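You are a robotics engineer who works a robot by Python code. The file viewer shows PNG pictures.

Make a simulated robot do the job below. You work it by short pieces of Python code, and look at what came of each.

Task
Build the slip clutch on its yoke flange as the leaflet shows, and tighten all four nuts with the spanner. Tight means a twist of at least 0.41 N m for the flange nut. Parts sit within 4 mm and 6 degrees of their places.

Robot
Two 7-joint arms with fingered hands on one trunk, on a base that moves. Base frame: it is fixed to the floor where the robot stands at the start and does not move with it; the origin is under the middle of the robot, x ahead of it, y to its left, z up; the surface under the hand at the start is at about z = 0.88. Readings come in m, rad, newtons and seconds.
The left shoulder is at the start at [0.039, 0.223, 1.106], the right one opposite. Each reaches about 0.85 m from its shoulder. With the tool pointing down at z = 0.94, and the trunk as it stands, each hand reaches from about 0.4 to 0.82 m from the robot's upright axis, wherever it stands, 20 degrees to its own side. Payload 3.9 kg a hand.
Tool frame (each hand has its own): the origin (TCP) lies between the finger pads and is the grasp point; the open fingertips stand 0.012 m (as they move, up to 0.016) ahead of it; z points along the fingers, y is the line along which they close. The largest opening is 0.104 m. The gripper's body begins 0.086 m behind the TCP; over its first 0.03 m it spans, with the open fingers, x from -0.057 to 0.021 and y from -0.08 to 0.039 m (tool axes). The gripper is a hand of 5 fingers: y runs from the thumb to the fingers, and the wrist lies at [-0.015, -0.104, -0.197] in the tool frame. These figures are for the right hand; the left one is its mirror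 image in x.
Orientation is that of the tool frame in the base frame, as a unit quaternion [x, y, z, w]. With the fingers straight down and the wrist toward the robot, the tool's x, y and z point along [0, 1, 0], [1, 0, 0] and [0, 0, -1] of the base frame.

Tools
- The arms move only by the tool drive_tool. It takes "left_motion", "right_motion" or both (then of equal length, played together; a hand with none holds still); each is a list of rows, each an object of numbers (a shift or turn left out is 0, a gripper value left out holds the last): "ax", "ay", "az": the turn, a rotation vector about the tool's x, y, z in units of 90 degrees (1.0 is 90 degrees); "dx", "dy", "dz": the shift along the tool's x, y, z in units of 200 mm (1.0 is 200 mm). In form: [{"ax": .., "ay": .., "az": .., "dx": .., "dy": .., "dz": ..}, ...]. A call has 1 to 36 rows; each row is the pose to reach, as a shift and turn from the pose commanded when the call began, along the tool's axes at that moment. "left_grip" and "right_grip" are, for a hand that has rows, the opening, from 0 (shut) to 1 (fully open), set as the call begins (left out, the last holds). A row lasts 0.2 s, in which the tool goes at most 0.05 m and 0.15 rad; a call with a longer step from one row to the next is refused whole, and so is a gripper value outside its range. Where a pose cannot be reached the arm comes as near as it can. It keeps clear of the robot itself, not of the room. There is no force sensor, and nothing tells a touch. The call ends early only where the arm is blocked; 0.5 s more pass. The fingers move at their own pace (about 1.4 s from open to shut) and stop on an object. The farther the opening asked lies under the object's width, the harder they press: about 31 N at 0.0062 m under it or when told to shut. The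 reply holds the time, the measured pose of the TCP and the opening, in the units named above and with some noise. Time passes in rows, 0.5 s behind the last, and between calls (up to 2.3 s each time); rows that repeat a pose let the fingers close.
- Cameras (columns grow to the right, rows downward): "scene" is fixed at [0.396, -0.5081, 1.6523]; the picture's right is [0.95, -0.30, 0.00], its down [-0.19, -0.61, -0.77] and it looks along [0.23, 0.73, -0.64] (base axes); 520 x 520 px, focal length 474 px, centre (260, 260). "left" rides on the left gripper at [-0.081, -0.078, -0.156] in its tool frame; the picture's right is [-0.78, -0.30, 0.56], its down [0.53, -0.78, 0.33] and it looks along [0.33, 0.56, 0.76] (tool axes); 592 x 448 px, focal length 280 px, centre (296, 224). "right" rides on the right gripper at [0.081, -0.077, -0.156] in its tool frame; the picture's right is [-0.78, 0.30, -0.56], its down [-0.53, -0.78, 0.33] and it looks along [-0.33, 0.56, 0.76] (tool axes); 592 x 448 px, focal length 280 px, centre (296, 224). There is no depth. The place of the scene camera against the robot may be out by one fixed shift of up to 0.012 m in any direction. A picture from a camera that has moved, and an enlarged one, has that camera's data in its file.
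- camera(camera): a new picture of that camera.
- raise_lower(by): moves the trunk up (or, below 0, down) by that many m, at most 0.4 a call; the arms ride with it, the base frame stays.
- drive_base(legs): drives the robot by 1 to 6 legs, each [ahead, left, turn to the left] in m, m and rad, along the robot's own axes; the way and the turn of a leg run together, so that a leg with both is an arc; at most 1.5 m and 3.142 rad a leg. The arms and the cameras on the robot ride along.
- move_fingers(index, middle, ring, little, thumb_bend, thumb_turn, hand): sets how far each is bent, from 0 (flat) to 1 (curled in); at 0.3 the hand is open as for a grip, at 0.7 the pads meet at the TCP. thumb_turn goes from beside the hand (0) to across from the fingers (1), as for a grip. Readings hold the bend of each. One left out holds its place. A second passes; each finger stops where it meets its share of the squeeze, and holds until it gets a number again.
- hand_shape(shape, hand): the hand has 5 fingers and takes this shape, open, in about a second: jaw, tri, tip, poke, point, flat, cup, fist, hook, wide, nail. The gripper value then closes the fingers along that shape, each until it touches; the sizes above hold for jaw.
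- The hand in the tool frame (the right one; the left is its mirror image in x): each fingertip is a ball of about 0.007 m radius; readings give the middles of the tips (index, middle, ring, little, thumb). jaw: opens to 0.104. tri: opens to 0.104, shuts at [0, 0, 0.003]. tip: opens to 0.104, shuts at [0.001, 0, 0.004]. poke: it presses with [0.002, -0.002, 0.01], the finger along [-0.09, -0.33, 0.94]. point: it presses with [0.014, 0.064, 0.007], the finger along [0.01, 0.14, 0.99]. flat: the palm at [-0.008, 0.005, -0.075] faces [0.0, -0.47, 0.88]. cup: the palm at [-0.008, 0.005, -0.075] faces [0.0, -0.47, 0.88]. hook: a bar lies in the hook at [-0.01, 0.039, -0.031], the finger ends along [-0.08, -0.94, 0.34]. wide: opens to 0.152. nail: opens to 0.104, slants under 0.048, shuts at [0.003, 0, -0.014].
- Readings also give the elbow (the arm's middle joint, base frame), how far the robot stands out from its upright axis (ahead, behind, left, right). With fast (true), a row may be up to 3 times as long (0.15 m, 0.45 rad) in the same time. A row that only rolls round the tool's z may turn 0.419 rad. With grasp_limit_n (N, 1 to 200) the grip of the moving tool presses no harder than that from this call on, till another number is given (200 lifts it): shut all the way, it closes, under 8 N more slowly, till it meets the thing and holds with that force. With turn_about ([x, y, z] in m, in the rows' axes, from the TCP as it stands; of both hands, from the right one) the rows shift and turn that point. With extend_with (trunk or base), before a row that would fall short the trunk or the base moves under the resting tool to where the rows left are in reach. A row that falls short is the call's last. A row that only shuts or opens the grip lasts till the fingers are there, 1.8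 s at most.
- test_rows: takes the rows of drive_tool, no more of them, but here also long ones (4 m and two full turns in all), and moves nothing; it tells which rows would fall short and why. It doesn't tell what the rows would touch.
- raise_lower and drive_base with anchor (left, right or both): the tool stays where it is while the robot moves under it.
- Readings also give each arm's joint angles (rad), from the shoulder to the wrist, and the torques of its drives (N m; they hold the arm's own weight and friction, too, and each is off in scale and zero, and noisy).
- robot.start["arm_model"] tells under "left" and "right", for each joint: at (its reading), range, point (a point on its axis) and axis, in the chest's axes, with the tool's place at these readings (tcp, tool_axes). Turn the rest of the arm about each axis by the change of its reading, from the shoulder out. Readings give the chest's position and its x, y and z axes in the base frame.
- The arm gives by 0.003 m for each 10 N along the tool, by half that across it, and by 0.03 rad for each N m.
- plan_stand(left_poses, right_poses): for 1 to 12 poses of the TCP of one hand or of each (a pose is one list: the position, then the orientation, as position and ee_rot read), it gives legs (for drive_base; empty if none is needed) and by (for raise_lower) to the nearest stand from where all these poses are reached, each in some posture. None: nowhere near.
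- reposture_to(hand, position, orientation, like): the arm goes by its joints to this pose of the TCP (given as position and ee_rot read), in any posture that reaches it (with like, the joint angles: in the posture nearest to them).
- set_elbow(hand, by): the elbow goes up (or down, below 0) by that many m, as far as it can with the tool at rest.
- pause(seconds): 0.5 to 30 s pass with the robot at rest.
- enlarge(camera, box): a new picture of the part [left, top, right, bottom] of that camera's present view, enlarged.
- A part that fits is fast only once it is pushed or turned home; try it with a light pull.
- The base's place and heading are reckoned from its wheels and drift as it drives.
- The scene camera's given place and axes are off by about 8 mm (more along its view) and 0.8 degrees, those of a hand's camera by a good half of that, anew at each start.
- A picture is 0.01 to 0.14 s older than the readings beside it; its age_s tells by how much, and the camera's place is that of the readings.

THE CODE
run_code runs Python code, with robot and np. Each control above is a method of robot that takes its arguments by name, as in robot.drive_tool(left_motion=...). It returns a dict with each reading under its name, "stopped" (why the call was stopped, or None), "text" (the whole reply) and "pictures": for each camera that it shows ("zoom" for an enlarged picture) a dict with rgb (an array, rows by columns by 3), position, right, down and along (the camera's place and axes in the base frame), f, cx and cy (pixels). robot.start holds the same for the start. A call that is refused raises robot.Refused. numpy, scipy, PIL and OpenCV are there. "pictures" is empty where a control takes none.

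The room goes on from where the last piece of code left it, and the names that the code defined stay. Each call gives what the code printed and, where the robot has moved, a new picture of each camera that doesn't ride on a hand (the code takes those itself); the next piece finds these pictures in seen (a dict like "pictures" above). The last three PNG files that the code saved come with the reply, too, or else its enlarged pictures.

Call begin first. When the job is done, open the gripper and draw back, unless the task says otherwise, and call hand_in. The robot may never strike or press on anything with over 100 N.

Request:
begin()

```text
The code runs in /workdir/runs/start0.
t: 0.0
left_position: [0.2678, 0.3758, 1.2578]
left_ee_rot: [0.707, 0.707, 0.0, 0.0]
left_width: 0.1039
left_shape: jaw
left_bend: [0.3, 0.3, 0.3, 0.3, 0.3, 0.97]
left_fingertips: [[-0.0059, 0.0581, 0.003], [0.0113, 0.0593, 0.0035], [0.0279, 0.0594, -0.0003], [0.0433, 0.0568, -0.019], [0.0008, -0.059, 0.0019]]
left_joint angles: [0.705, 2.157, 0.284, 1.869, 2.196, -1.595, 0.403]
left_joint torques: [1.28, 8.91, 3.15, -4.82, -0.4, 0.64, 0.1]
left_elbow: [-0.0487, 0.4942, 1.2674]
right_position: [0.4336, 0.0411, 1.1458]
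right_ee_rot: [0.707, 0.707, -0.001, 0.0]
right_width: 0.1035
right_shape: jaw
right_bend: [0.3, 0.3, 0.3, 0.3, 0.3, 0.97]
right_fingertips: [[0.006, 0.058, 0.0031], [-0.0111, 0.0587, 0.0039], [-0.0285, 0.0592, -0.0001], [-0.0426, 0.057, -0.0198], [-0.0001, -0.0592, 0.0027]]
right_joint angles: [1.951, 0.122, -1.098, 1.688, 1.225, -2.011, 1.4]
right_joint torques: [14.29, 1.97, 6.08, -2.36, -0.41, 0.1, 0.19]
right_elbow: [0.3505, -0.2436, 1.2066]
trunk travel left (down, up): [-0.225, 0.166]
robot x, y, heading: [0.0006, 0.0009, 0.004]
stands out: [0.51, 0.405, 0.573, 0.307]
chest position: [-0.0013, 0.0013, 1.1085]
chest axes: [[0.995, -0.0002, -0.1002], [0.0, 1.0, -0.0019], [0.1002, 0.0019, 0.995]]
at 0 s; pictures: scene
```

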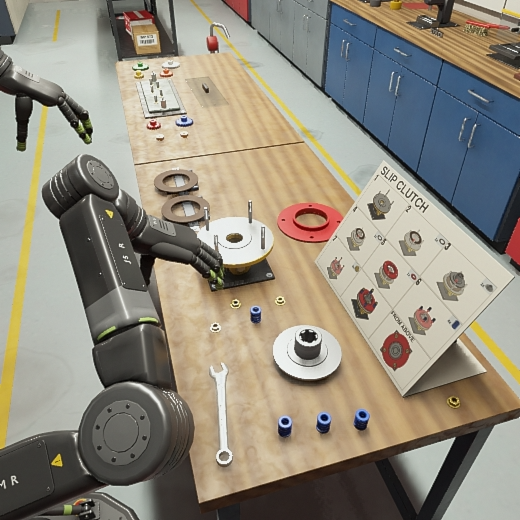

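```python
from PIL import Image
import json
def save(p,name,scale=1):
    im=Image.fromarray(np.array(p['rgb']).astype(np.uint8))
    if scale!=1: im=im.resize((int(im.width*scale),int(im.height*scale)),Image.LANCZOS)
    im.save(name)
print(robot.start.keys())
print(robot.start['arm_model'])
r=robot.enlarge(camera='scene',box=[310,150,520,400])
print(r['text'])
z=r['pictures']['zoom']; print({k:v for k,v in z.items() if k!='rgb'}, z['rgb'].shape)
save(z,'a.png')
r=robot.enlarge(camera='scene',box=[140,150,360,370]); save(r['pictures']['zoom'],'b.png')
r=robot.enlarge(camera='scene',box=[180,270,400,490]); save(r['pictures']['zoom'],'c.png')
```

```text
dict_keys(['stopped', 'text', 't', 'left_position', 'left_ee_rot', 'left_width', 'left_shape', 'left_bend', 'left_fingertips', 'left_joint angles', 'left_joint torques', 'left_elbow', 'right_position', 'right_ee_rot', 'right_width', 'right_shape', 'right_bend', 'right_fingertips', 'right_joint angles', 'right_joint torques', 'right_elbow', 'trunk travel left (down, up)', 'robot x, y, heading', 'stands out', 'chest position', 'chest axes', 'pictures', 'arm_model'])
{'left': {'at': [0.70511, 2.1574, 0.28519, 1.86855, 2.19597, -1.59488, 0.40352], 'range': [[-1.15192, 2.96706], [-0.40143, 2.56563], [-2.56563, 2.56563], [0.03491, 2.51327], [-2.86234, 2.86234], [-2.00713, 2.00713], [-3.00197, 3.00197]], 'point': [[0.0398, 0.1514, 0.0009], [0.0398, 0.221, 0.001], [0.0045, 0.3027, 0.0426], [-0.0663, 0.4904, 0.1556], [-0.006, 0.4672, 0.2304], [0.1295, 0.3861, 0.3622], [0.1668, 0.3863, 0.3218]], 'axis': [[0.0002, -1.0, -0.0019], [0.7615, -0.0011, 0.6482], [0.359, -0.8319, -0.4231], [0.7321, 0.5322, -0.4252], [-0.6588, 0.3943, -0.6408], [-0.2879, -0.919, -0.2695], [-0.679, -0.0026, 0.7341]], 'slides': [False, False, False, False, False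, False, False], 'tcp': [0.2532, 0.3717, 0.1764], 'tool_axes': [[-0.0003, 1.0, 0.0032], [0.9949, 0.0, 0.1005], [0.1005, 0.0032, -0.9949]]}, 'right': {'at': [1.95198, 0.12217, -1.09711, 1.68738, 1.22522, -2.0101, 1.39975], 'range': [[-1.15192, 2.96706], [-0.40143, 2.56563], [-2.56563, 2.56563], [0.03491, 2.51327], [-2.86234, 2.86234], [-2.00713, 2.00713], [-3.00197, 3.00197]], 'point': [[0.0398, -0.1556, 0.0003], [0.0399, -0.2251, 0.0002], [0.1304, -0.2372, 0.0365], [0.3403, -0.2476, 0.1304], [0.3414, -0.1618, 0.1794], [0.3052, 0.0213, 0.2656], [0.3426, 0.0215, 0.2253]], 'axis': [[0.0002, -1.0, -0.0019], [0.3721, 0.0018, -0.9282], [0.9213, -0.1224, 0.3691], [-0.3827, -0.4544, 0.8044], [-0.1759, 0.8906, 0.4194], [0.7237, -0.1718, 0.6684], [0.6788, 0.0023, -0.7343]], 'slides': [False, False, False, False, False, False, False], 'tcp': [0.4289, 0.0369, 0.0799], 'tool_axes': [[-0.0003, 1.0, 0.0028], [0.995, 0.0001, 0.1002], [0.1002, 0.0028, -0.995]]}}
2.08 times; it has an f, cx and cy of its own
{'position': array([ 0.396 , -0.5081,  1.6523]), 'right': array([ 0.954 , -0.2999,  0.    ]), 'down': array([-0.1927, -0.6131, -0.7661]), 'along': array([ 0.2297,  0.7309, -0.6427]), 'f': 986.8, 'cx': -20.8, 'cy': 228.8, 'age_s': 0.127} (520, 520, 3)
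at 0 s; pictures: a.png, b.png, c.png
```

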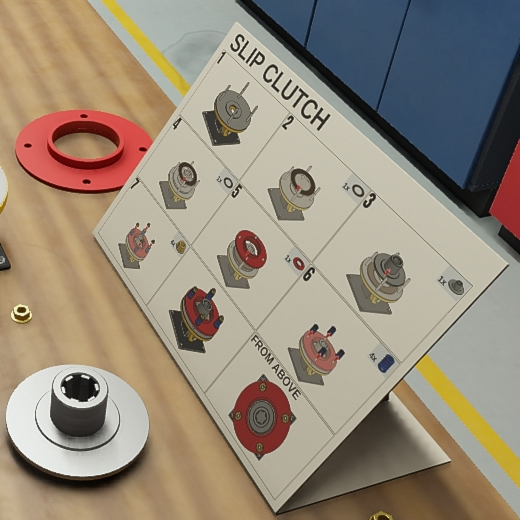

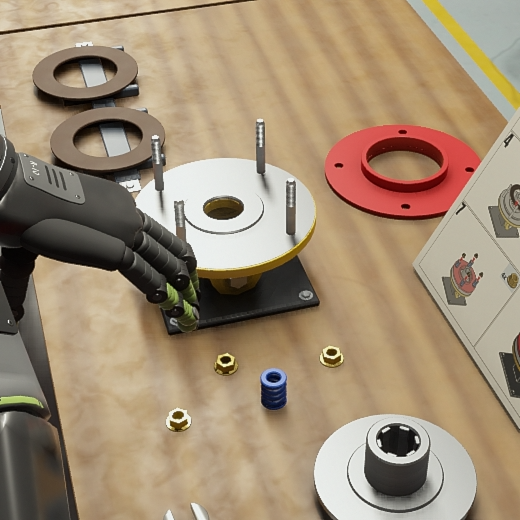

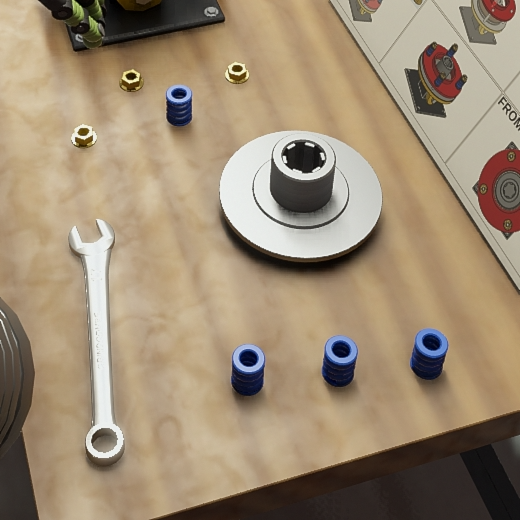

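```python
r=robot.camera(camera='right'); pr=r['pictures']['right']; save(pr,'a.png',1.5); print({k:v for k,v in pr.items() if k!='rgb'})
r=robot.camera(camera='left'); pl=r['pictures']['left']; save(pl,'b.png',1.5); print({k:v for k,v in pl.items() if k!='rgb'})
r=robot.enlarge(camera='scene',box=[345,175,445,275]); save(r['pictures']['zoom'],'c.png',1.6)
print(r['text'])
```

```text
{'position': array([0.3567, 0.1212, 1.3003]), 'right': array([ 0.2967, -0.775 ,  0.5579]), 'down': array([-0.776 , -0.5361, -0.3321]), 'along': array([ 0.5565, -0.3345, -0.7605]), 'f': 279.9, 'cx': 296.0, 'cy': 224.0, 'age_s': 0.036}
{'position': array([0.1916, 0.2957, 1.4111]), 'right': array([-0.2964, -0.7767, -0.5558]), 'down': array([-0.7769,  0.5345, -0.3328]), 'along': array([ 0.5555,  0.3332, -0.7619]), 'f': 279.9, 'cx': 296.0, 'cy': 224.0, 'age_s': 0.047}
5.20 times; it has an f, cx and cy of its own
at 0 s; pictures: a.png, b.png, c.png
```

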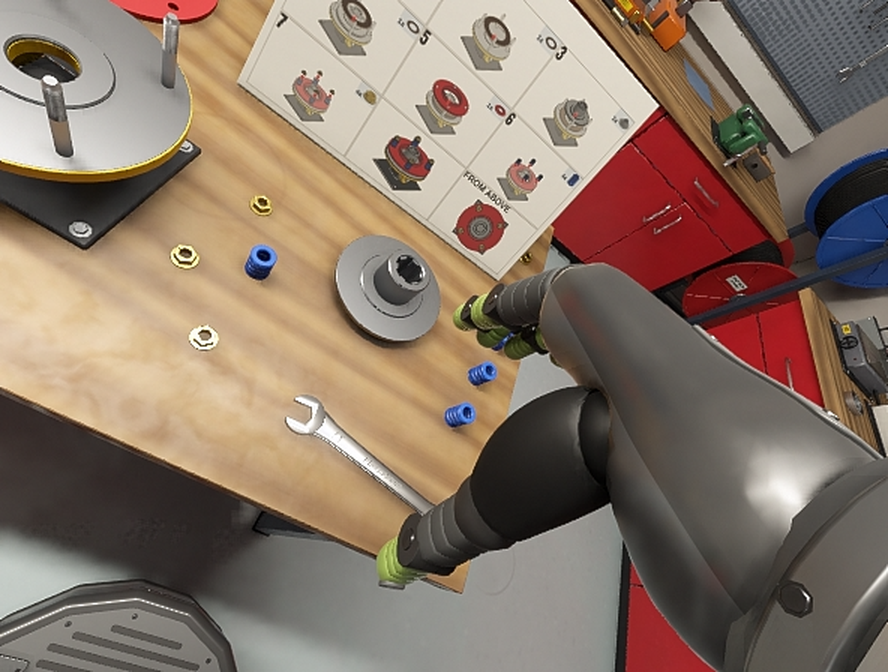

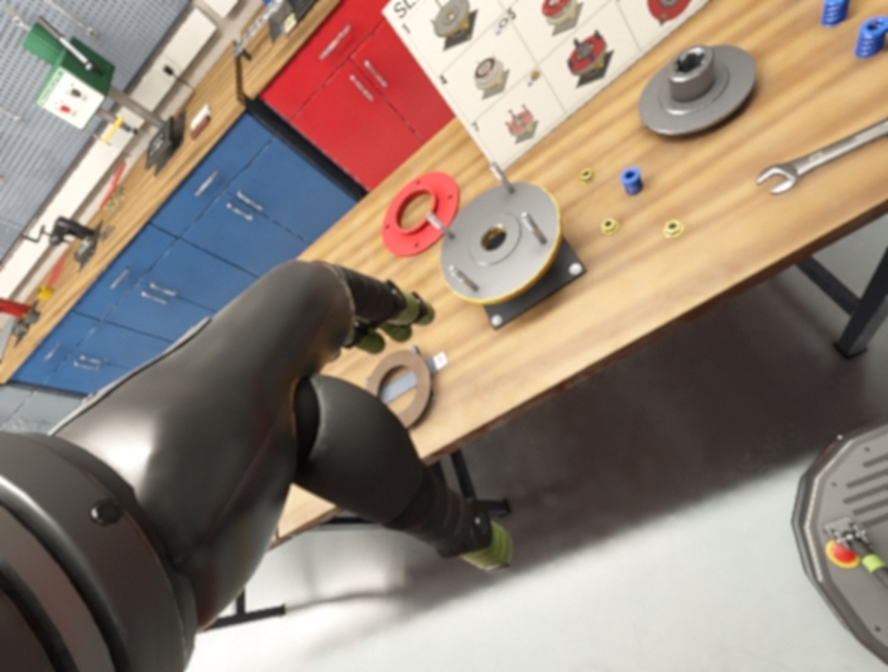

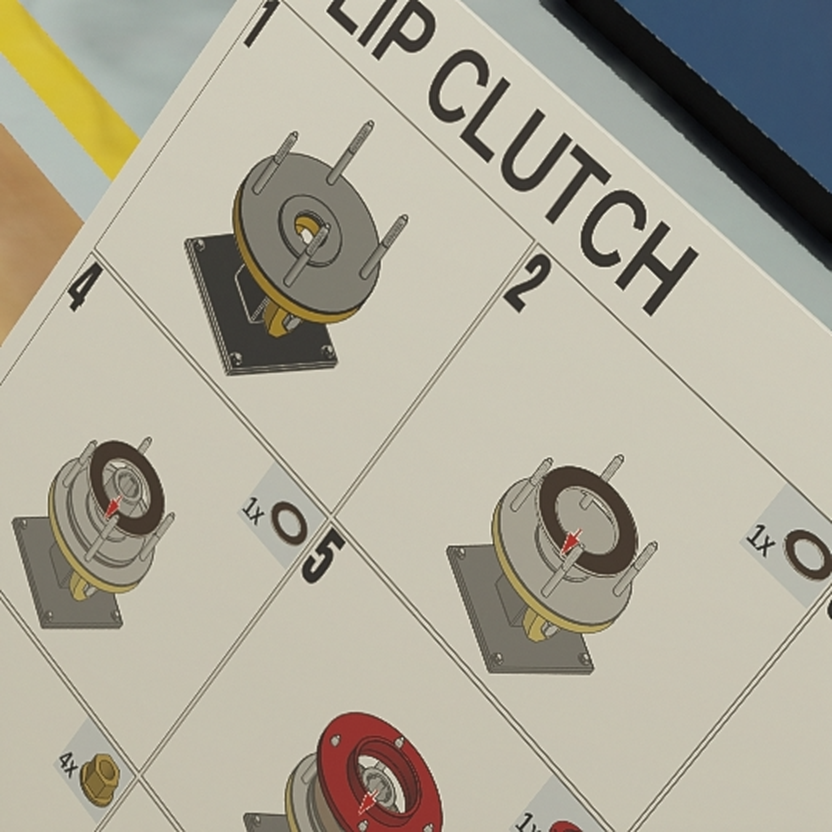

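```python
import cv2
def proj(p,P):
    P=np.atleast_2d(np.array(P,float)); d=P-p['position']
    z=d@p['along']; return np.stack([p['cx']+p['f']*(d@p['right'])/z,p['cy']+p['f']*(d@p['down'])/z],1)
def ray(p,u,v):
    d=p['along']+p['right']*(u-p['cx'])/p['f']+p['down']*(v-p['cy'])/p['f']; return d/np.linalg.norm(d)
def onz(p,u,v,z):
    d=ray(p,u,v); return p['position']+d*(z-p['position'][2])/d[2]
S0=robot.start['pictures']['scene']
# leaflet corners in scene px from zoom a
def zs(u,v): return ((u+20.8)/986.8*474+260,(v-228.8)/986.8*474+260)
cs=np.array([zs(238,22),zs(508,264),zs(278,513),zs(94,235)],np.float32)
W,H=1400,1200
Hm=cv2.getPerspectiveTransform(np.array([[0,0],[W,0],[W,H],[0,H]],np.float32),cs)
out=np.zeros((H,W,3),np.uint8)
for x0 in (312,378,444):
  for y0 in (155,235,315):
    bx=[x0-10,y0-0,min(520,x0+77),y0+87]
    if bx[2]-bx[0]<87: bx[0]=bx[2]-87
    z=robot.enlarge(camera='scene',box=bx)['pictures']['zoom']
    s=z['f']/474.0
    A=np.array([[s,0,z['cx']-260*s],[0,s,z['cy']-260*s],[0,0,1]])
    w=cv2.warpPerspective(np.array(z['rgb']).astype(np.uint8),A@Hm,(W,H),flags=cv2.WARP_INVERSE_MAP|cv2.INTER_CUBIC)
    m=cv2.warpPerspective(np.ones((520,520),np.uint8),A@Hm,(W,H),flags=cv2.WARP_INVERSE_MAP|cv2.INTER_NEAREST)
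    m=cv2.erode(m,np.ones((7,7),np.uint8))
    out[m>0]=w[m>0]
Image.fromarray(out).save('a.png')
```

```text
at 0 s; pictures: a.png
```

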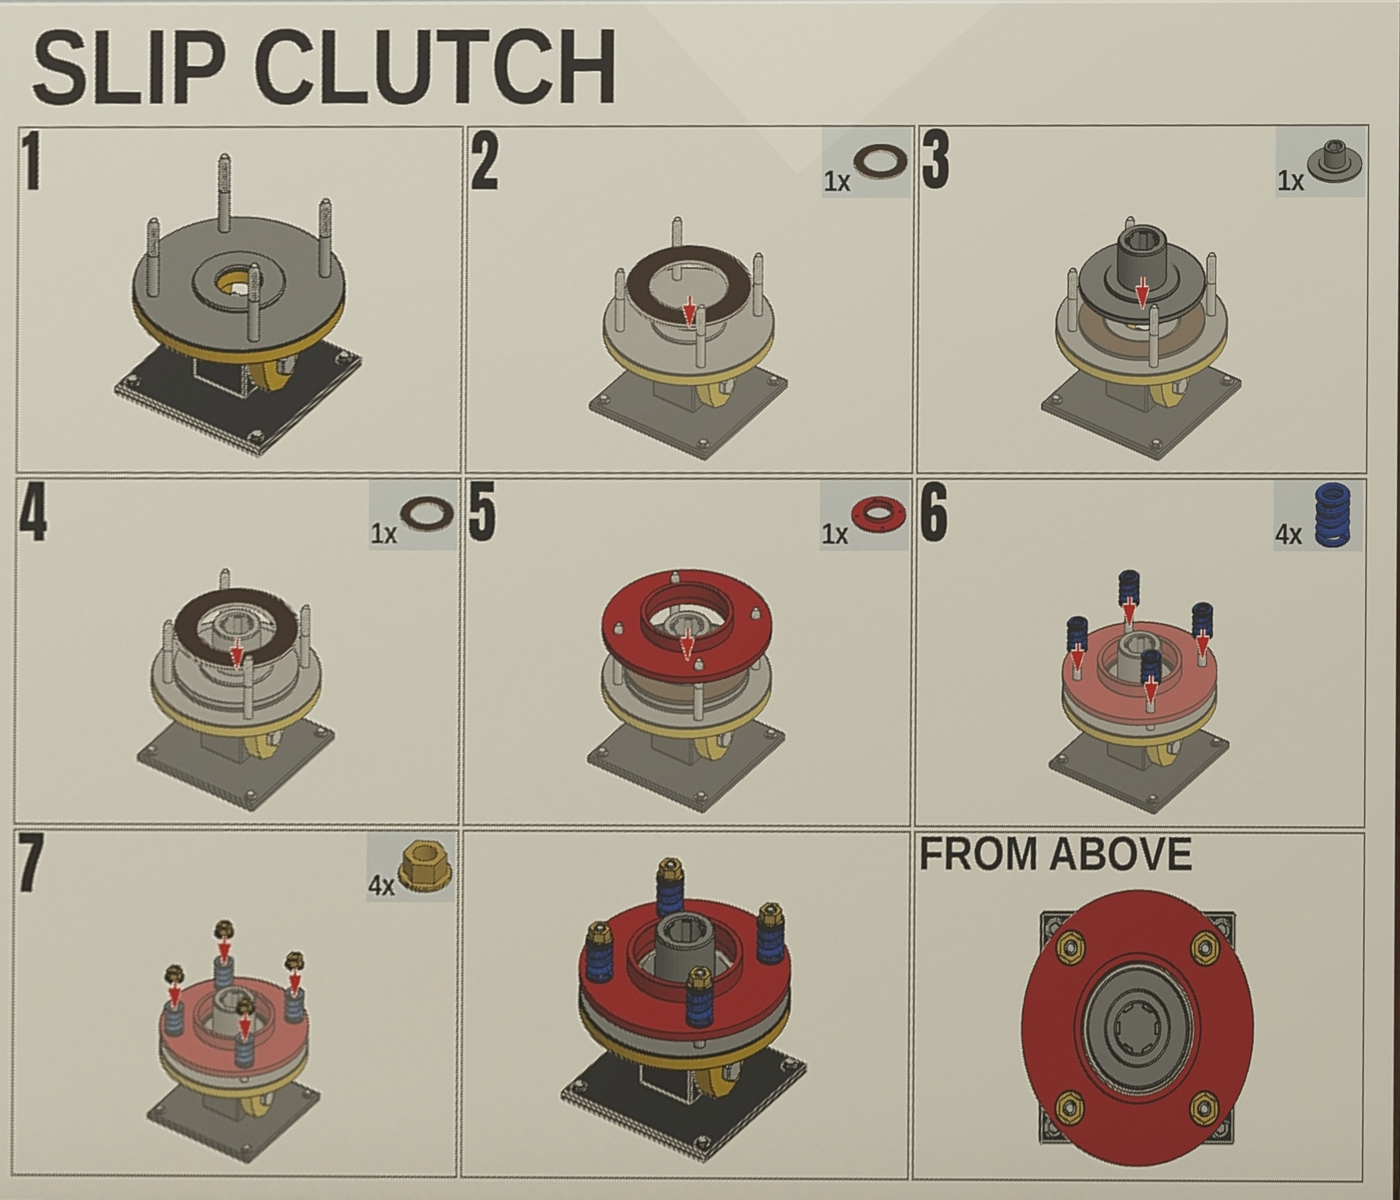

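```python
pts={'nut1':(215,328),'nut2':(236,303),'nut3':(280,301),'nut4':(453,402),'spr1':(256,320),'spr2':(285,433),'spr3':(323,429),'spr4':(361,426),'hub':(307,356),'red':(310,224),'span_open':(219,372),'span_ring':(224,459),'lin1':(176,183),'lin2':(186,211),'tabFL':(198,502),'tabFR':(520,410),'tabnear':(135,164),'leaf1':(316,262),'leaf2':(403,396),'leaf3':(486,372),'base1':(211,290),'base2':(275,278)}
for k,(u,v) in pts.items(): print(k,onz(S0,u,v,0.88).round(3))
r=robot.enlarge(camera='scene',box=[140,155,227,242]); save(r['pictures']['zoom'],'a.png',1.6)
r=robot.enlarge(camera='scene',box=[195,190,295,290]); save(r['pictures']['zoom'],'b.png',1.6)
r=robot.enlarge(camera='scene',box=[170,355,285,470]); save(r['pictures']['zoom'],'c.png',1.6)
```

```text
nut1 [0.511 0.181 0.88 ]
nut2 [0.574 0.241 0.88 ]
nut3 [0.672 0.217 0.88 ]
nut4 [ 0.892 -0.131  0.88 ]
spr1 [0.602 0.177 0.88 ]
spr2 [ 0.572 -0.096  0.88 ]
spr3 [ 0.639 -0.109  0.88 ]
spr4 [ 0.706 -0.124  0.88 ]
hub [0.672 0.051 0.88 ]
red [0.852 0.477 0.88 ]
span_open [0.491 0.066 0.88 ]
span_ring [ 0.457 -0.11   0.88 ]
lin1 [0.533 0.808 0.88 ]
lin2 [0.534 0.644 0.88 ]
tabFL [ 0.401 -0.166  0.88 ]
tabFR [ 1.    -0.183  0.88 ]
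tabnear [0.423 0.971 0.88 ]
leaf1 [0.804 0.32  0.88 ]
leaf2 [ 0.81  -0.092  0.88 ]
leaf3 [ 0.995 -0.092  0.88 ]
base1 [0.529 0.3   0.88 ]
base2 [0.686 0.295 0.88 ]
at 0 s; pictures: a.png, b.png, c.png
```

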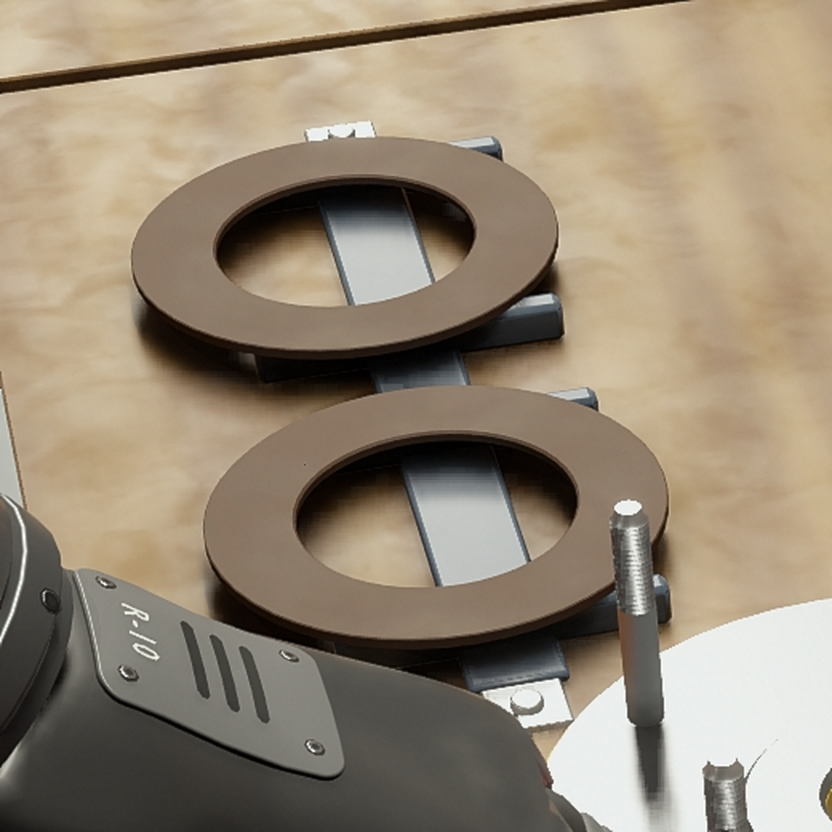

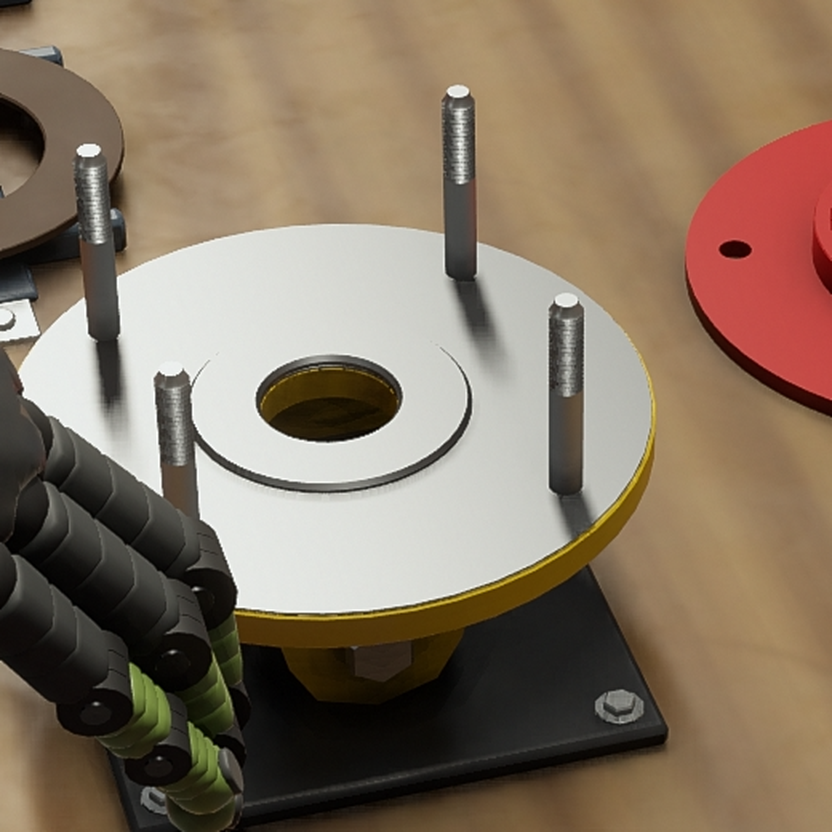

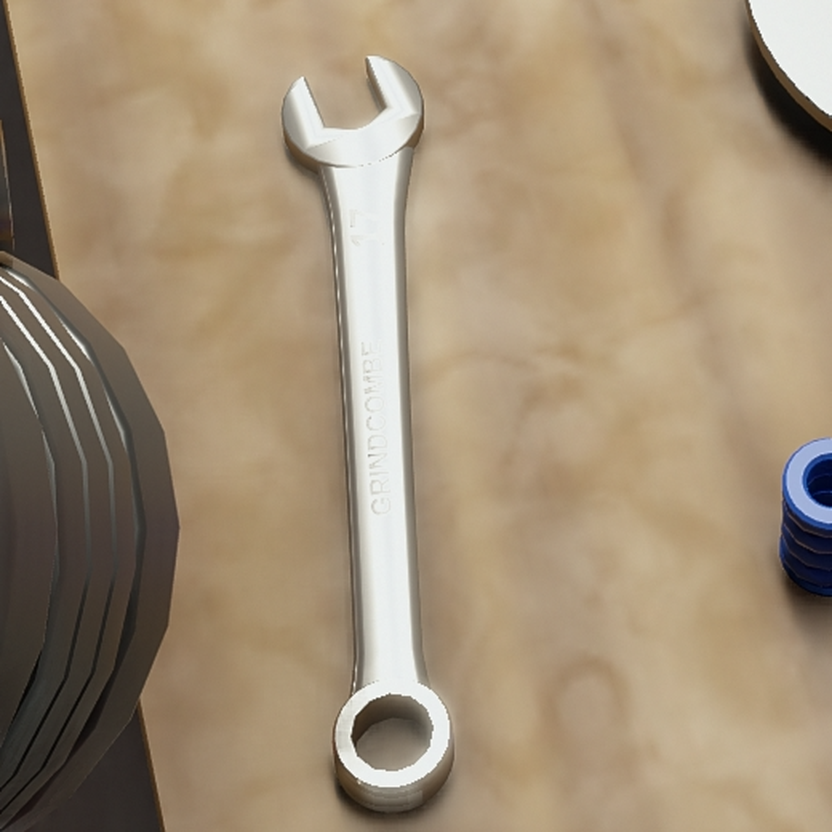

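```python
import datetime
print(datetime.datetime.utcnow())
from scipy.spatial.transform import Rotation as Rot
np.set_printoptions(precision=4,suppress=True,linewidth=160)
r=robot.camera(camera='right'); print(r.keys()); print(r['text'])
rs=[robot.pause(seconds=0.5) for i in range(8)]
print(rs[-1]['text'])
for k in ['right_position','right_ee_rot','left_position','right_width','right_joint torques','right_joint angles','robot x, y, heading']:
    a=np.array([x[k] for x in rs]); print(k,a.mean(0),a.std(0))
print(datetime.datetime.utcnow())
```

```text
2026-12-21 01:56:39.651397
dict_keys(['stopped', 'text', 'taken', 'pictures'])
taken
t: 4.1
left_position: [0.2676, 0.3761, 1.2578]
left_ee_rot: [0.707, 0.707, 0.0, 0.001]
left_width: 0.1039
left_shape: jaw
left_bend: [0.3, 0.3, 0.3, 0.3, 0.3, 0.97]
left_fingertips: [[-0.0059, 0.0581, 0.003], [0.0113, 0.0593, 0.0035], [0.0279, 0.0594, -0.0003], [0.0433, 0.0568, -0.019], [0.0008, -0.059, 0.0019]]
left_joint angles: [0.707, 2.155, 0.284, 1.868, 2.196, -1.595, 0.403]
left_joint torques: [1.1, 8.89, 3.37, -4.85, -0.38, 0.65, 0.11]
left_elbow: [-0.0516, 0.4938, 1.2693]
right_position: [0.4335, 0.0414, 1.1461]
right_ee_rot: [0.707, 0.707, -0.001, 0.0]
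right_width: 0.1035
right_shape: jaw
right_bend: [0.3, 0.3, 0.3, 0.3, 0.3, 0.97]
right_fingertips: [[0.006, 0.058, 0.0031], [-0.0111, 0.0587, 0.0039], [-0.0285, 0.0592, -0.0001], [-0.0426, 0.057, -0.0198], [-0.0001, -0.0592, 0.0027]]
right_joint angles: [1.953, 0.12, -1.098, 1.686, 1.225, -2.011, 1.4]
right_joint torques: [14.32, 2.18, 6.15, -2.43, -0.39, 0.1, 0.17]
right_elbow: [0.3524, -0.2435, 1.2053]
trunk travel left (down, up): [-0.225, 0.166]
robot x, y, heading: [0.0006, 0.0009, 0.004]
stands out: [0.51, 0.405, 0.574, 0.306]
chest position: [-0.0014, 0.0013, 1.1085]
chest axes: [[0.995, -0.0002, -0.1002], [0.0, 1.0, -0.0019], [0.1002, 0.0019, 0.995]]
right_position [0.4335 0.0414 1.1461] [0. 0. 0.]
right_ee_rot [ 0.707  0.707 -0.001  0.   ] [0. 0. 0. 0.]
left_position [0.2676 0.3762 1.2578] [0.     0.0001 0.    ]
right_width 0.1035 0.0
right_joint torques [14.2638  2.0363  6.1575 -2.4175 -0.4025  0.0838  0.1712] [0.1645 0.2263 0.0393 0.067  0.013  0.0132 0.0136]
right_joint angles [ 1.953  0.12  -1.098  1.686  1.225 -2.011  1.4  ] [0. 0. 0. 0. 0. 0. 0.]
robot x, y, heading [0.0006 0.0009 0.004 ] [0. 0. 0.]
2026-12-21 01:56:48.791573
at 4 s; pictures: scene
```

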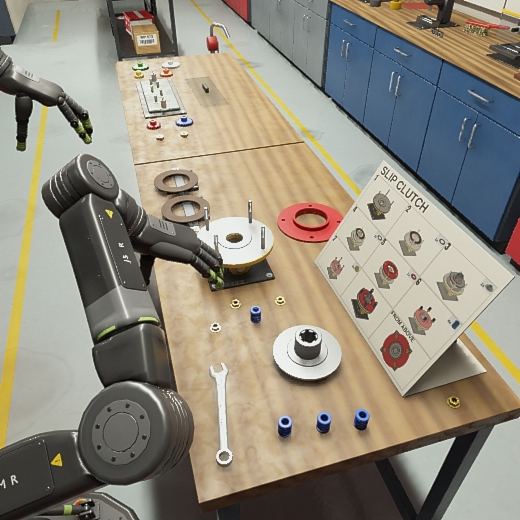

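```python
last=rs[-1]
def Rd(yaw_deg=0,tilt_deg=0,roll_deg=0):
    a=np.radians(yaw_deg)
    R=np.array([[-np.sin(a),np.cos(a),0],[np.cos(a),np.sin(a),0],[0,0,-1.]]).T
    return R@Rot.from_euler('x',tilt_deg,degrees=True).as_matrix()@Rot.from_euler('y',roll_deg,degrees=True).as_matrix()
def meas(h,r=None):
    r=r or last
    return np.array(r[h+'_position'],float),Rot.from_quat(r[h+'_ee_rot']).as_matrix()
cmd={h:meas(h) for h in('left','right')}
def sync(h=None):
    for k in ([h] if h else ['left','right']): cmd[k]=meas(k)
def upd(r):
    global last
    if 't' in r: last=r
    if r.get('stopped'): print('STOPPED:',r['stopped'])
    return r
def torow(h,p,R,base=None):
    p0,R0=base or cmd[h]
    d=R0.T@(np.array(p)-p0)/0.2; a=Rot.from_matrix(R0.T@R).as_rotvec()/(np.pi/2)
    return dict(dx=float(d[0]),dy=float(d[1]),dz=float(d[2]),ax=float(a[0]),ay=float(a[1]),az=float(a[2]))
def interp(p0,R0,p1,R1,step=0.03,astep=0.12):
    rv=Rot.from_matrix(R0.T@R1).as_rotvec()
    n=max(1,int(np.ceil(max(np.linalg.norm(np.array(p1)-p0)/step,np.linalg.norm(rv)/astep)-1e-6)))
    return [(p0+(np.array(p1)-p0)*i/n,R0@Rot.from_rotvec(rv*i/n).as_matrix()) for i in range(1,n+1)]
def play(h,poses,grip=None,**kw):
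    r=None
    for i in range(0,len(poses),36):
        ch=poses[i:i+36]
        a={h+'_motion':[torow(h,p,R) for p,R in ch]}
        if grip is not None and i==0: a[h+'_grip']=float(grip)
        r=upd(robot.drive_tool(**a,**kw))
        cmd[h]=(np.array(ch[-1][0],float),ch[-1][1])
        if r.get('stopped'):
            print(r['text'][:400]); sync(h); return r
    return r
def go(h,p=None,R=None,step=0.03,astep=0.12,grip=None,hold=0,**kw):
    p0,R0=cmd[h]
    p=p0 if p is None else np.array(p,float); R=R0 if R is None else R
    ps=interp(p0,R0,p,R,step,astep); ps+= [ps[-1]]*hold
    return play(h,ps,grip,**kw)
def rel(h,d,**kw): return go(h,cmd[h][0]+np.array(d,float),**kw)
def err(h):
    p,R=meas(h); return (p-cmd[h][0])*1000, np.degrees(Rot.from_matrix(R@cmd[h][1].T).as_rotvec())
def st(h):
    p,R=meas(h); e=err(h); print(h,'p',p,'err mm',e[0].round(1),'deg',e[1].round(2),'w',last[h+'_width'],'q',np.array(last[h+'_joint angles']).round(2),'t',last['t'])
def test(h,p,R):
    ps=interp(*cmd[h],np.array(p,float),R,0.3,0.6)
    return robot.test_rows(**{h+'_motion':[torow(h,a,b) for a,b in ps]})['text']
def pose(p,R): return [float(x) for x in p]+[float(x) for x in Rot.from_matrix(R).as_quat()]
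def cam(c): return robot.camera(camera=c)['pictures'][c]
def zoom(c,box): return robot.enlarge(camera=c,box=[int(round(b)) for b in box])['pictures']['zoom']
F=[0.61,0.37]
print(robot.plan_stand(left_poses=[pose([0.53,0.78,0.9],Rd(0)),pose([0.53,0.62,0.9],Rd(0)),pose([0.61,0.37,1.0],Rd(0)),pose([0.85,0.47,0.89],Rd(0))],right_poses=[pose([0.66,0.04,0.92],Rd(0)),pose([0.61,0.37,1.05],Rd(0))])['text'])
print(robot.plan_stand(right_poses=[pose([0.89,-0.13,0.885],Rd(0))])['text'])
print(test('right',[0.55,0.3,1.15],Rd(0)))
print(test('right',[0.61,0.37,1.05],Rd(40)))
```

```text
legs: [[0.225, 0.225, 0.0]]
by: 0.0
legs: [[0.225, 0.075, 0.0]]
by: -0.1
right hand would fall short: row 1 (row 1: the arm would meet the robot's body; short by 0.117 m and 0.0 rad; no clear posture reaches the last pose from here; it does with the base 0.071 m ahead and 0.071 to the left and the trunk moved by 0.15; with extend_with the robot looks for a place from which the rows are in reach)
right fingertips at the last pose, as now bent (base frame): [[0.608, 0.305, 1.147], [0.609, 0.288, 1.146], [0.609, 0.271, 1.15], [0.607, 0.256, 1.169], [0.491, 0.299, 1.148]]
right hand would fall short: row 2 (row 2: the arm would meet the robot's body; short by 0.154 m and 0.279 rad; no clear posture reaches the last pose from here; it does with the base 0.141 m ahead and 0.141 to the left; with extend_with the robot looks for a place from which the rows are in reach)
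right fingertips at the last pose, as now bent (base frame): [[0.651, 0.411, 1.047], [0.663, 0.398, 1.046], [0.674, 0.385, 1.05], [0.682, 0.372, 1.069], [0.565, 0.331, 1.048]]
at 4 s; pictures: scene
```

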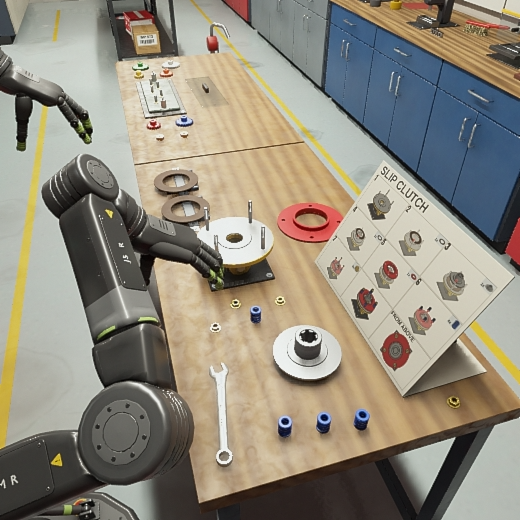

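```python
AM=robot.start['arm_model']
def fk(h,q,full=False):
    m=AM[h]; T=np.eye(4); pts=[]
    for i in range(7):
        a=np.array(m['axis'][i]); a=a/np.linalg.norm(a); c=np.array(m['point'][i])
        pts.append(T[:3,:3]@c+T[:3,3])
        Ri=Rot.from_rotvec(a*(q[i]-m['at'][i])).as_matrix(); Ti=np.eye(4); Ti[:3,:3]=Ri; Ti[:3,3]=c-Ri@c
        T=T@Ti
    p=T[:3,:3]@np.array(m['tcp'])+T[:3,3]; R=T[:3,:3]@np.array(m['tool_axes']).T
    return (p,R,pts) if full else (p,R)
def chest(r=None):
    r=r or last; return np.array(r['chest position']),np.array(r['chest axes']).T
cp,cR=chest()
for h in('left','right'):
    p,R=fk(h,last[h+'_joint angles']); print(cp+cR@p,meas(h)[0],(cR@R).round(3))
print(onz(pr,130/1.5,580/1.5,0.25),onz(pr,130/1.5,580/1.5,0.1),onz(pr,200/1.5,615/1.5,0.25))
views=[]
def snap(c='right',tag=None):
    p=cam(c); p['cam']=c; p['tool']=meas(c); p['tag']=tag; views.append(p); return p
snap('right'); snap('left')
print(test('right',[0.55,-0.05,1.12],Rd(0)))
print(test('right',[0.55,-0.05,1.12],Rd(45)))
print(test('right',[0.55,-0.05,1.12],Rd(90)))
print(test('right',[0.55,-0.05,1.12],Rd(-45)))
```

```text
[0.2682 0.3736 1.2579] [0.2676 0.3761 1.2578] [[ 0.001  1.     0.001]
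 [ 1.    -0.001 -0.001]
 [-0.001  0.001 -1.   ]]
[0.4332 0.0388 1.145 ] [0.4335 0.0414 1.1461] [[ 0.     1.     0.   ]
 [ 1.    -0.    -0.001]
 [-0.001  0.    -1.   ]]
[0.2675 0.0703 0.25  ] [0.2548 0.063  0.1   ] [ 0.2508 -0.0722  0.25  ]
every row is in reach
right fingertips at the last pose, as now bent (base frame): [[0.608, -0.045, 1.117], [0.609, -0.062, 1.116], [0.609, -0.079, 1.119], [0.607, -0.094, 1.138], [0.491, -0.051, 1.117]]
every row is in reach
right fingertips at the last pose, as now bent (base frame): [[0.587, -0.006, 1.117], [0.6, -0.017, 1.116], [0.612, -0.029, 1.12], [0.621, -0.041, 1.139], [0.509, -0.093, 1.117]]
every row is in reach
right fingertips at the last pose, as now bent (base frame): [[0.544, 0.007, 1.117], [0.561, 0.008, 1.116], [0.578, 0.008, 1.12], [0.593, 0.006, 1.139], [0.55, -0.11, 1.117]]
every row is in reach
right fingertips at the last pose, as now bent (base frame): [[0.596, -0.088, 1.116], [0.584, -0.101, 1.115], [0.572, -0.113, 1.119], [0.56, -0.122, 1.138], [0.509, -0.01, 1.117]]
at 4 s; pictures: scene
```

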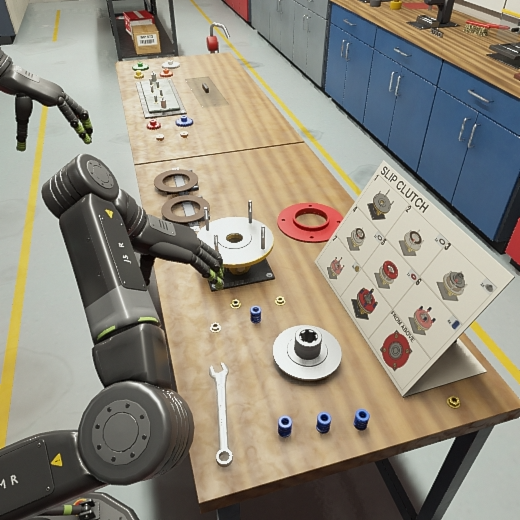

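```python
go('right',[0.55,-0.05,1.12],Rd(0)); st('right'); p=snap(); save(p,'a.png',1.5)
go('right',[0.55,-0.05,1.10],Rd(45)); st('right'); p=snap(); save(p,'b.png',1.5)
go('right',[0.55,0.0,1.10],Rd(90)); st('right'); p=snap(); save(p,'c.png',1.5)
print(last['text'])
```

```text
right p [ 0.5503 -0.0527  1.1198] err mm [ 0.3 -2.7 -0.2] deg [-0.08  0.08  0.  ] w 0.1035 q [ 1.99  0.39 -1.36  1.52  1.27 -1.64  1.09] t 6.4
right p [ 0.5514 -0.0514  1.0999] err mm [ 1.4 -1.4 -0.1] deg [ 0.23 -0.34 -0.03] w 0.1035 q [ 1.84  0.49 -1.22  1.47  1.54 -1.38  0.23] t 8.2
right p [ 0.551  -0.0014  1.1004] err mm [ 1.  -1.4  0.4] deg [ 0.   -0.11  0.23] w 0.1035 q [ 1.79  0.23 -1.09  1.    1.84 -1.58 -0.7 ] t 10.2
t: 10.2
left_position: [0.2683, 0.376, 1.2577]
left_ee_rot: [0.707, 0.707, 0.0, 0.001]
left_width: 0.1039
left_shape: jaw
left_bend: [0.3, 0.3, 0.3, 0.3, 0.3, 0.97]
left_fingertips: [[-0.0059, 0.0581, 0.003], [0.0113, 0.0593, 0.0035], [0.0279, 0.0594, -0.0003], [0.0433, 0.0568, -0.019], [0.0008, -0.059, 0.0019]]
left_joint angles: [0.707, 2.149, 0.276, 1.88, 2.189, -1.592, 0.408]
left_joint torques: [1.01, 9.15, 3.75, -4.78, -0.32, 0.74, 0.14]
left_elbow: [-0.0552, 0.4945, 1.2713]
right_position: [0.551, -0.0014, 1.1004]
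right_ee_rot: [-0.002, 1.0, 0.0, 0.001]
right_width: 0.1035
right_shape: jaw
right_bend: [0.3, 0.3, 0.3, 0.3, 0.3, 0.97]
right_fingertips: [[0.006, 0.058, 0.0031], [-0.0111, 0.0587, 0.0039], [-0.0285, 0.0592, -0.0001], [-0.0426, 0.057, -0.0198], [-0.0001, -0.0592, 0.0027]]
right_joint angles: [1.791, 0.227, -1.089, 1.004, 1.841, -1.581, -0.696]
right_joint torques: [18.76, 1.56, 5.83, 0.24, 0.71, 0.58, 0.21]
right_elbow: [0.3544, -0.2791, 1.1553]
right joints allow a turn about the tool's z of: [2.967, -0.524]
trunk travel left (down, up): [-0.225, 0.166]
robot x, y, heading: [0.0006, 0.0009, 0.004]
stands out: [0.618, 0.404, 0.575, 0.358]
chest position: [-0.0014, 0.0024, 1.1129]
chest axes: [[0.9953, -0.0002, -0.0968], [0.0, 1.0, -0.0016], [0.0968, 0.0016, 0.9953]]
at 10 s; pictures: scene, a.png, b.png, c.png
```

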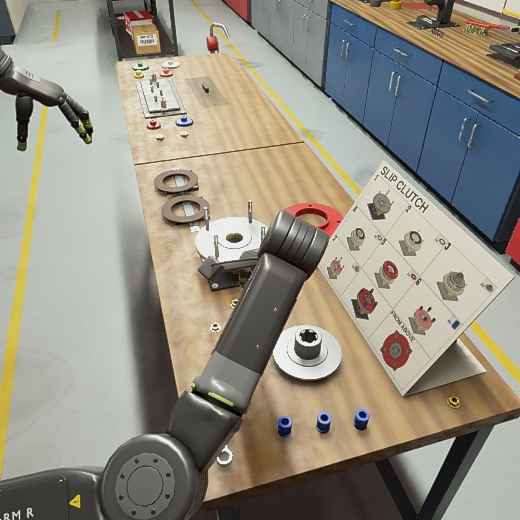

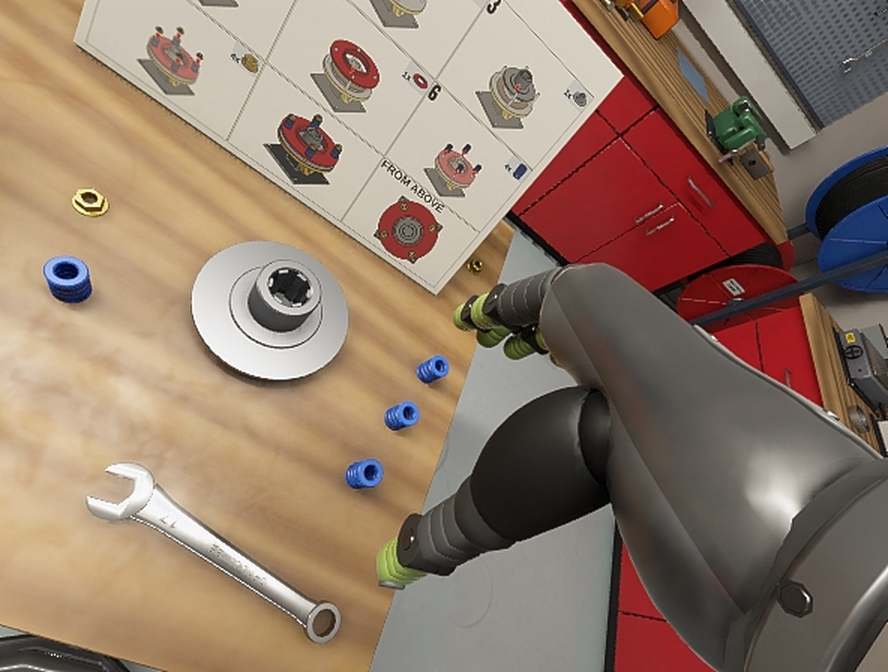

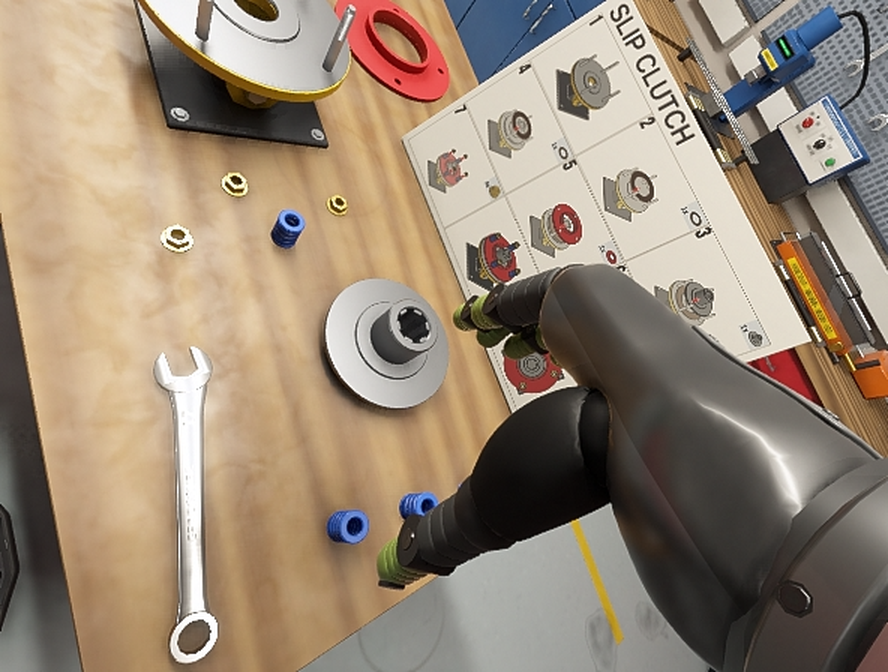

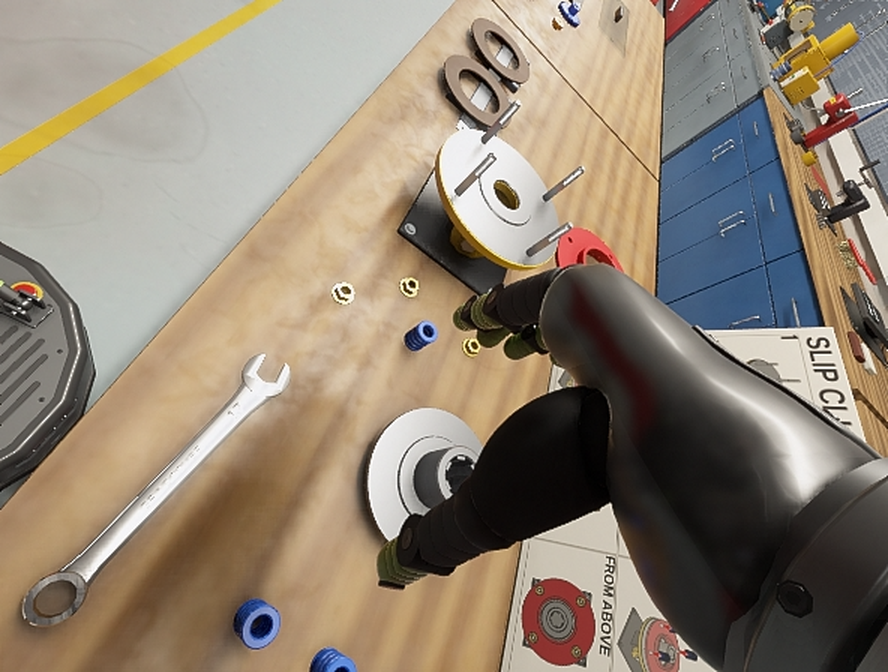

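```python
go('right',[0.50,-0.10,1.20],Rd(45)); st('right')
def base(legs,**kw):
    old={h:meas(h) for h in cmd}; b0=np.array(last['robot x, y, heading'])
    r=upd(robot.drive_base(legs=legs,**kw))
    b1=np.array(last['robot x, y, heading']); print('base',b1)
    sync()
    return r
r=base([[0,0.56,0]])
st('right'); st('left'); print(last['stands out'],last['chest position'])
p=snap(); save(p,'a.png',1.5)
```

```text
right p [ 0.5002 -0.1007  1.1975] err mm [ 0.2 -0.7 -2.5] deg [ 0.12 -0.3  -0.18] w 0.1035 q [ 2.03  0.58 -1.14  1.48  1.7  -1.57  0.22] t 12.6
base [-0.0023  0.5621 -0.008 ]
right p [0.4972 0.4588 1.1989] err mm [0. 0. 0.] deg [0. 0. 0.] w 0.1035 q [ 2.03  0.58 -1.14  1.48  1.7  -1.57  0.22] t 16.0
left p [0.2716 0.9379 1.257 ] err mm [0. 0. 0.] deg [0. 0. 0.] w 0.1039 q [ 0.7   2.16  0.29  1.86  2.2  -1.6   0.4 ] t 16.0
[0.581, 0.406, 0.573, 0.464] [-0.0006, 0.5674, 1.1069]
at 16 s; pictures: scene, a.png
```

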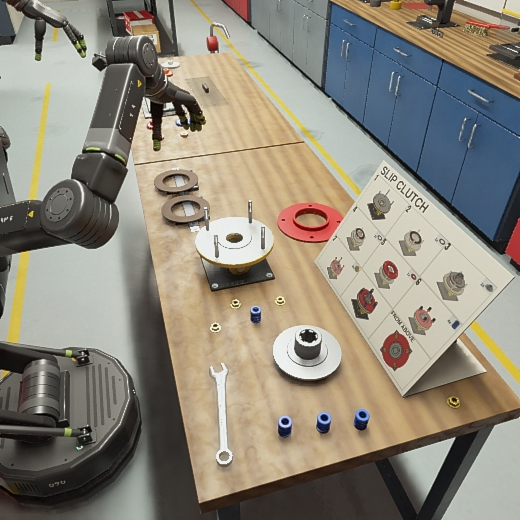

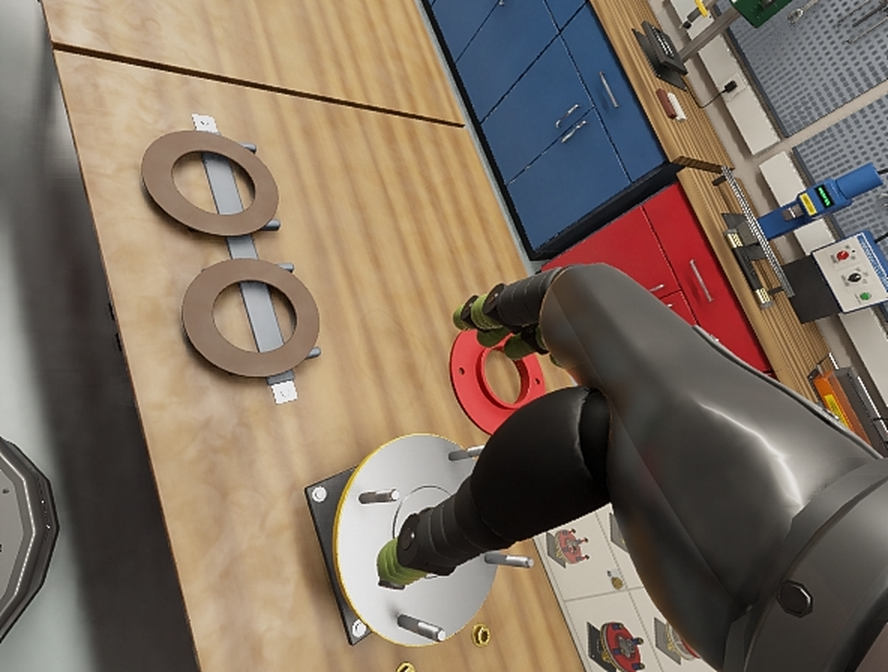

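```python
from scipy.optimize import least_squares
def fkf(h,q):
    m=AM[h]; R=np.eye(3); t=np.zeros(3); ax=[]; ps=[]
    for i in range(7):
        a=AXN[h][i]; c=PTS[h][i]; th=q[i]-m['at'][i]
        ax.append(R@a); ps.append(R@c+t)
        K=KK[h][i]; Ri=np.eye(3)+np.sin(th)*K+(1-np.cos(th))*K@K
        t=R@(c-Ri@c)+t; R=R@Ri
    p=R@np.array(m['tcp'])+t
    J=np.array([np.r_[np.cross(a,p-c),a] for a,c in zip(ax,ps)]).T
    return p,R@np.array(m['tool_axes']).T,J
AXN={h:[np.array(a)/np.linalg.norm(a) for a in AM[h]['axis']] for h in AM}
PTS={h:np.array(AM[h]['point']) for h in AM}
KK={h:[np.array([[0,-a[2],a[1]],[a[2],0,-a[0]],[-a[1],a[0],0]]) for a in AXN[h]] for h in AM}
def ik(h,p,R,q0,cp,cR,it=60):
    p=cR.T@(np.array(p)-cp); R=cR.T@R; q=np.array(q0,float); lo,hi=np.array(AM[h]['range']).T
    for i in range(it):
        a,b,J=fkf(h,q); e=np.r_[p-a,0.3*Rot.from_matrix(R@b.T).as_rotvec()]; J=J*np.array([1,1,1,.3,.3,.3])[:,None]
        if np.linalg.norm(e)<3e-4: return q,True
        W=np.ones(7)
        for k in range(2):
            Jw=J*W; dq=Jw.T@np.linalg.solve(Jw@Jw.T+1e-4*np.eye(6),e)
            W[((q<=lo+1e-6)&(dq<0))|((q>=hi-1e-6)&(dq>0))]=0
        q=np.clip(q+dq*min(1,0.3/(np.abs(dq).max()+1e-9)),lo,hi)
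    return q,False
cp,cR=chest(); q0=last['right_joint angles']
for dz in (0,0.12):
 for x in (0.42,0.5,0.58,0.66):
  s=''
  for y in (-0.35,-0.2,-0.05,0.1):
    res=[]
    qq,ok=ik('right',[x,y,1.05],Rd(45),q0,np.array([0,0,1.108+dz]),cR)
    if not ok: s+='   none     '; continue
    for sg in(-1,1):
        q=qq; a=45
        while abs(a-45)<200:
            q,ok=ik('right',[x,y,1.05],Rd(a+sg*10),q,np.array([0,0,1.108+dz]),cR,25)
            if not ok: break
            a+=sg*10
        res.append(a)
    s+=' %5d..%4d'%tuple(res)
  print(dz,x,s)
```

```text
0 0.42   -145.. 185  -135.. 215  -125.. 225   -75.. 175
0 0.5   -145.. 135  -145.. 165  -115.. 165   -65.. 135
0 0.58   -125..  95  -115.. 115   -95.. 115   -35..  95
0 0.66    -85..  55   -85..  75   -55..  75    -5..  45
0.12 0.42   -135.. 205  -115.. 235  -125.. 245   -85.. 205
0.12 0.5   -155.. 185  -135.. 205  -125.. 215   -65.. 145
0.12 0.58   -145.. 105  -135.. 135  -105.. 125   -45.. 105
0.12 0.66    -95..  55   -95..  75   -65..  75   -15..  55
at 16 s; pictures: none, as the robot has not moved
```

```python
r=base([[0.13,0,0.008]])
print(last['stands out'],last['chest position'])
r=upd(robot.raise_lower(by=0.06)); sync(); st('right'); print(last['chest position'],last['chest axes'])
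def camR(R):  # nominal cam
    return R
CP0=np.array([0.081,-0.077,-0.156])
def view_pose(target,R,dist,uv=(220,200)):
    p=views[0]; Rt=p['tool'][1]
    d=Rt.T@ray(p,*uv)
    return np.array(target)-R@(CP0+d*dist)
for yaw in (0,45,90,-45):
    print(yaw,view_pose([0.61,0.36,1.0],Rd(yaw),0.33,(200,200)))
```

```text
base [ 0.1263  0.5641 -0.    ]
[0.581, 0.406, 0.572, 0.464] [0.1284, 0.564, 1.1076]
right p [0.6281 0.4618 1.2559] err mm [0. 0. 0.] deg [0. 0. 0.] w 0.1035 q [ 1.74  0.42 -0.75  1.42  1.41 -1.81  0.18] t 19.4
[0.1114, 0.5633, 1.168] [[0.999, -0.0022, -0.0445], [0.0022, 1.0, -0.0014], [0.0445, 0.0013, 0.999]]
0 [0.5244 0.286  1.1311]
45 [0.6018 0.2471 1.1311]
90 [0.684  0.2744 1.1311]
-45 [0.4971 0.3682 1.1311]
at 19 s; pictures: scene
```

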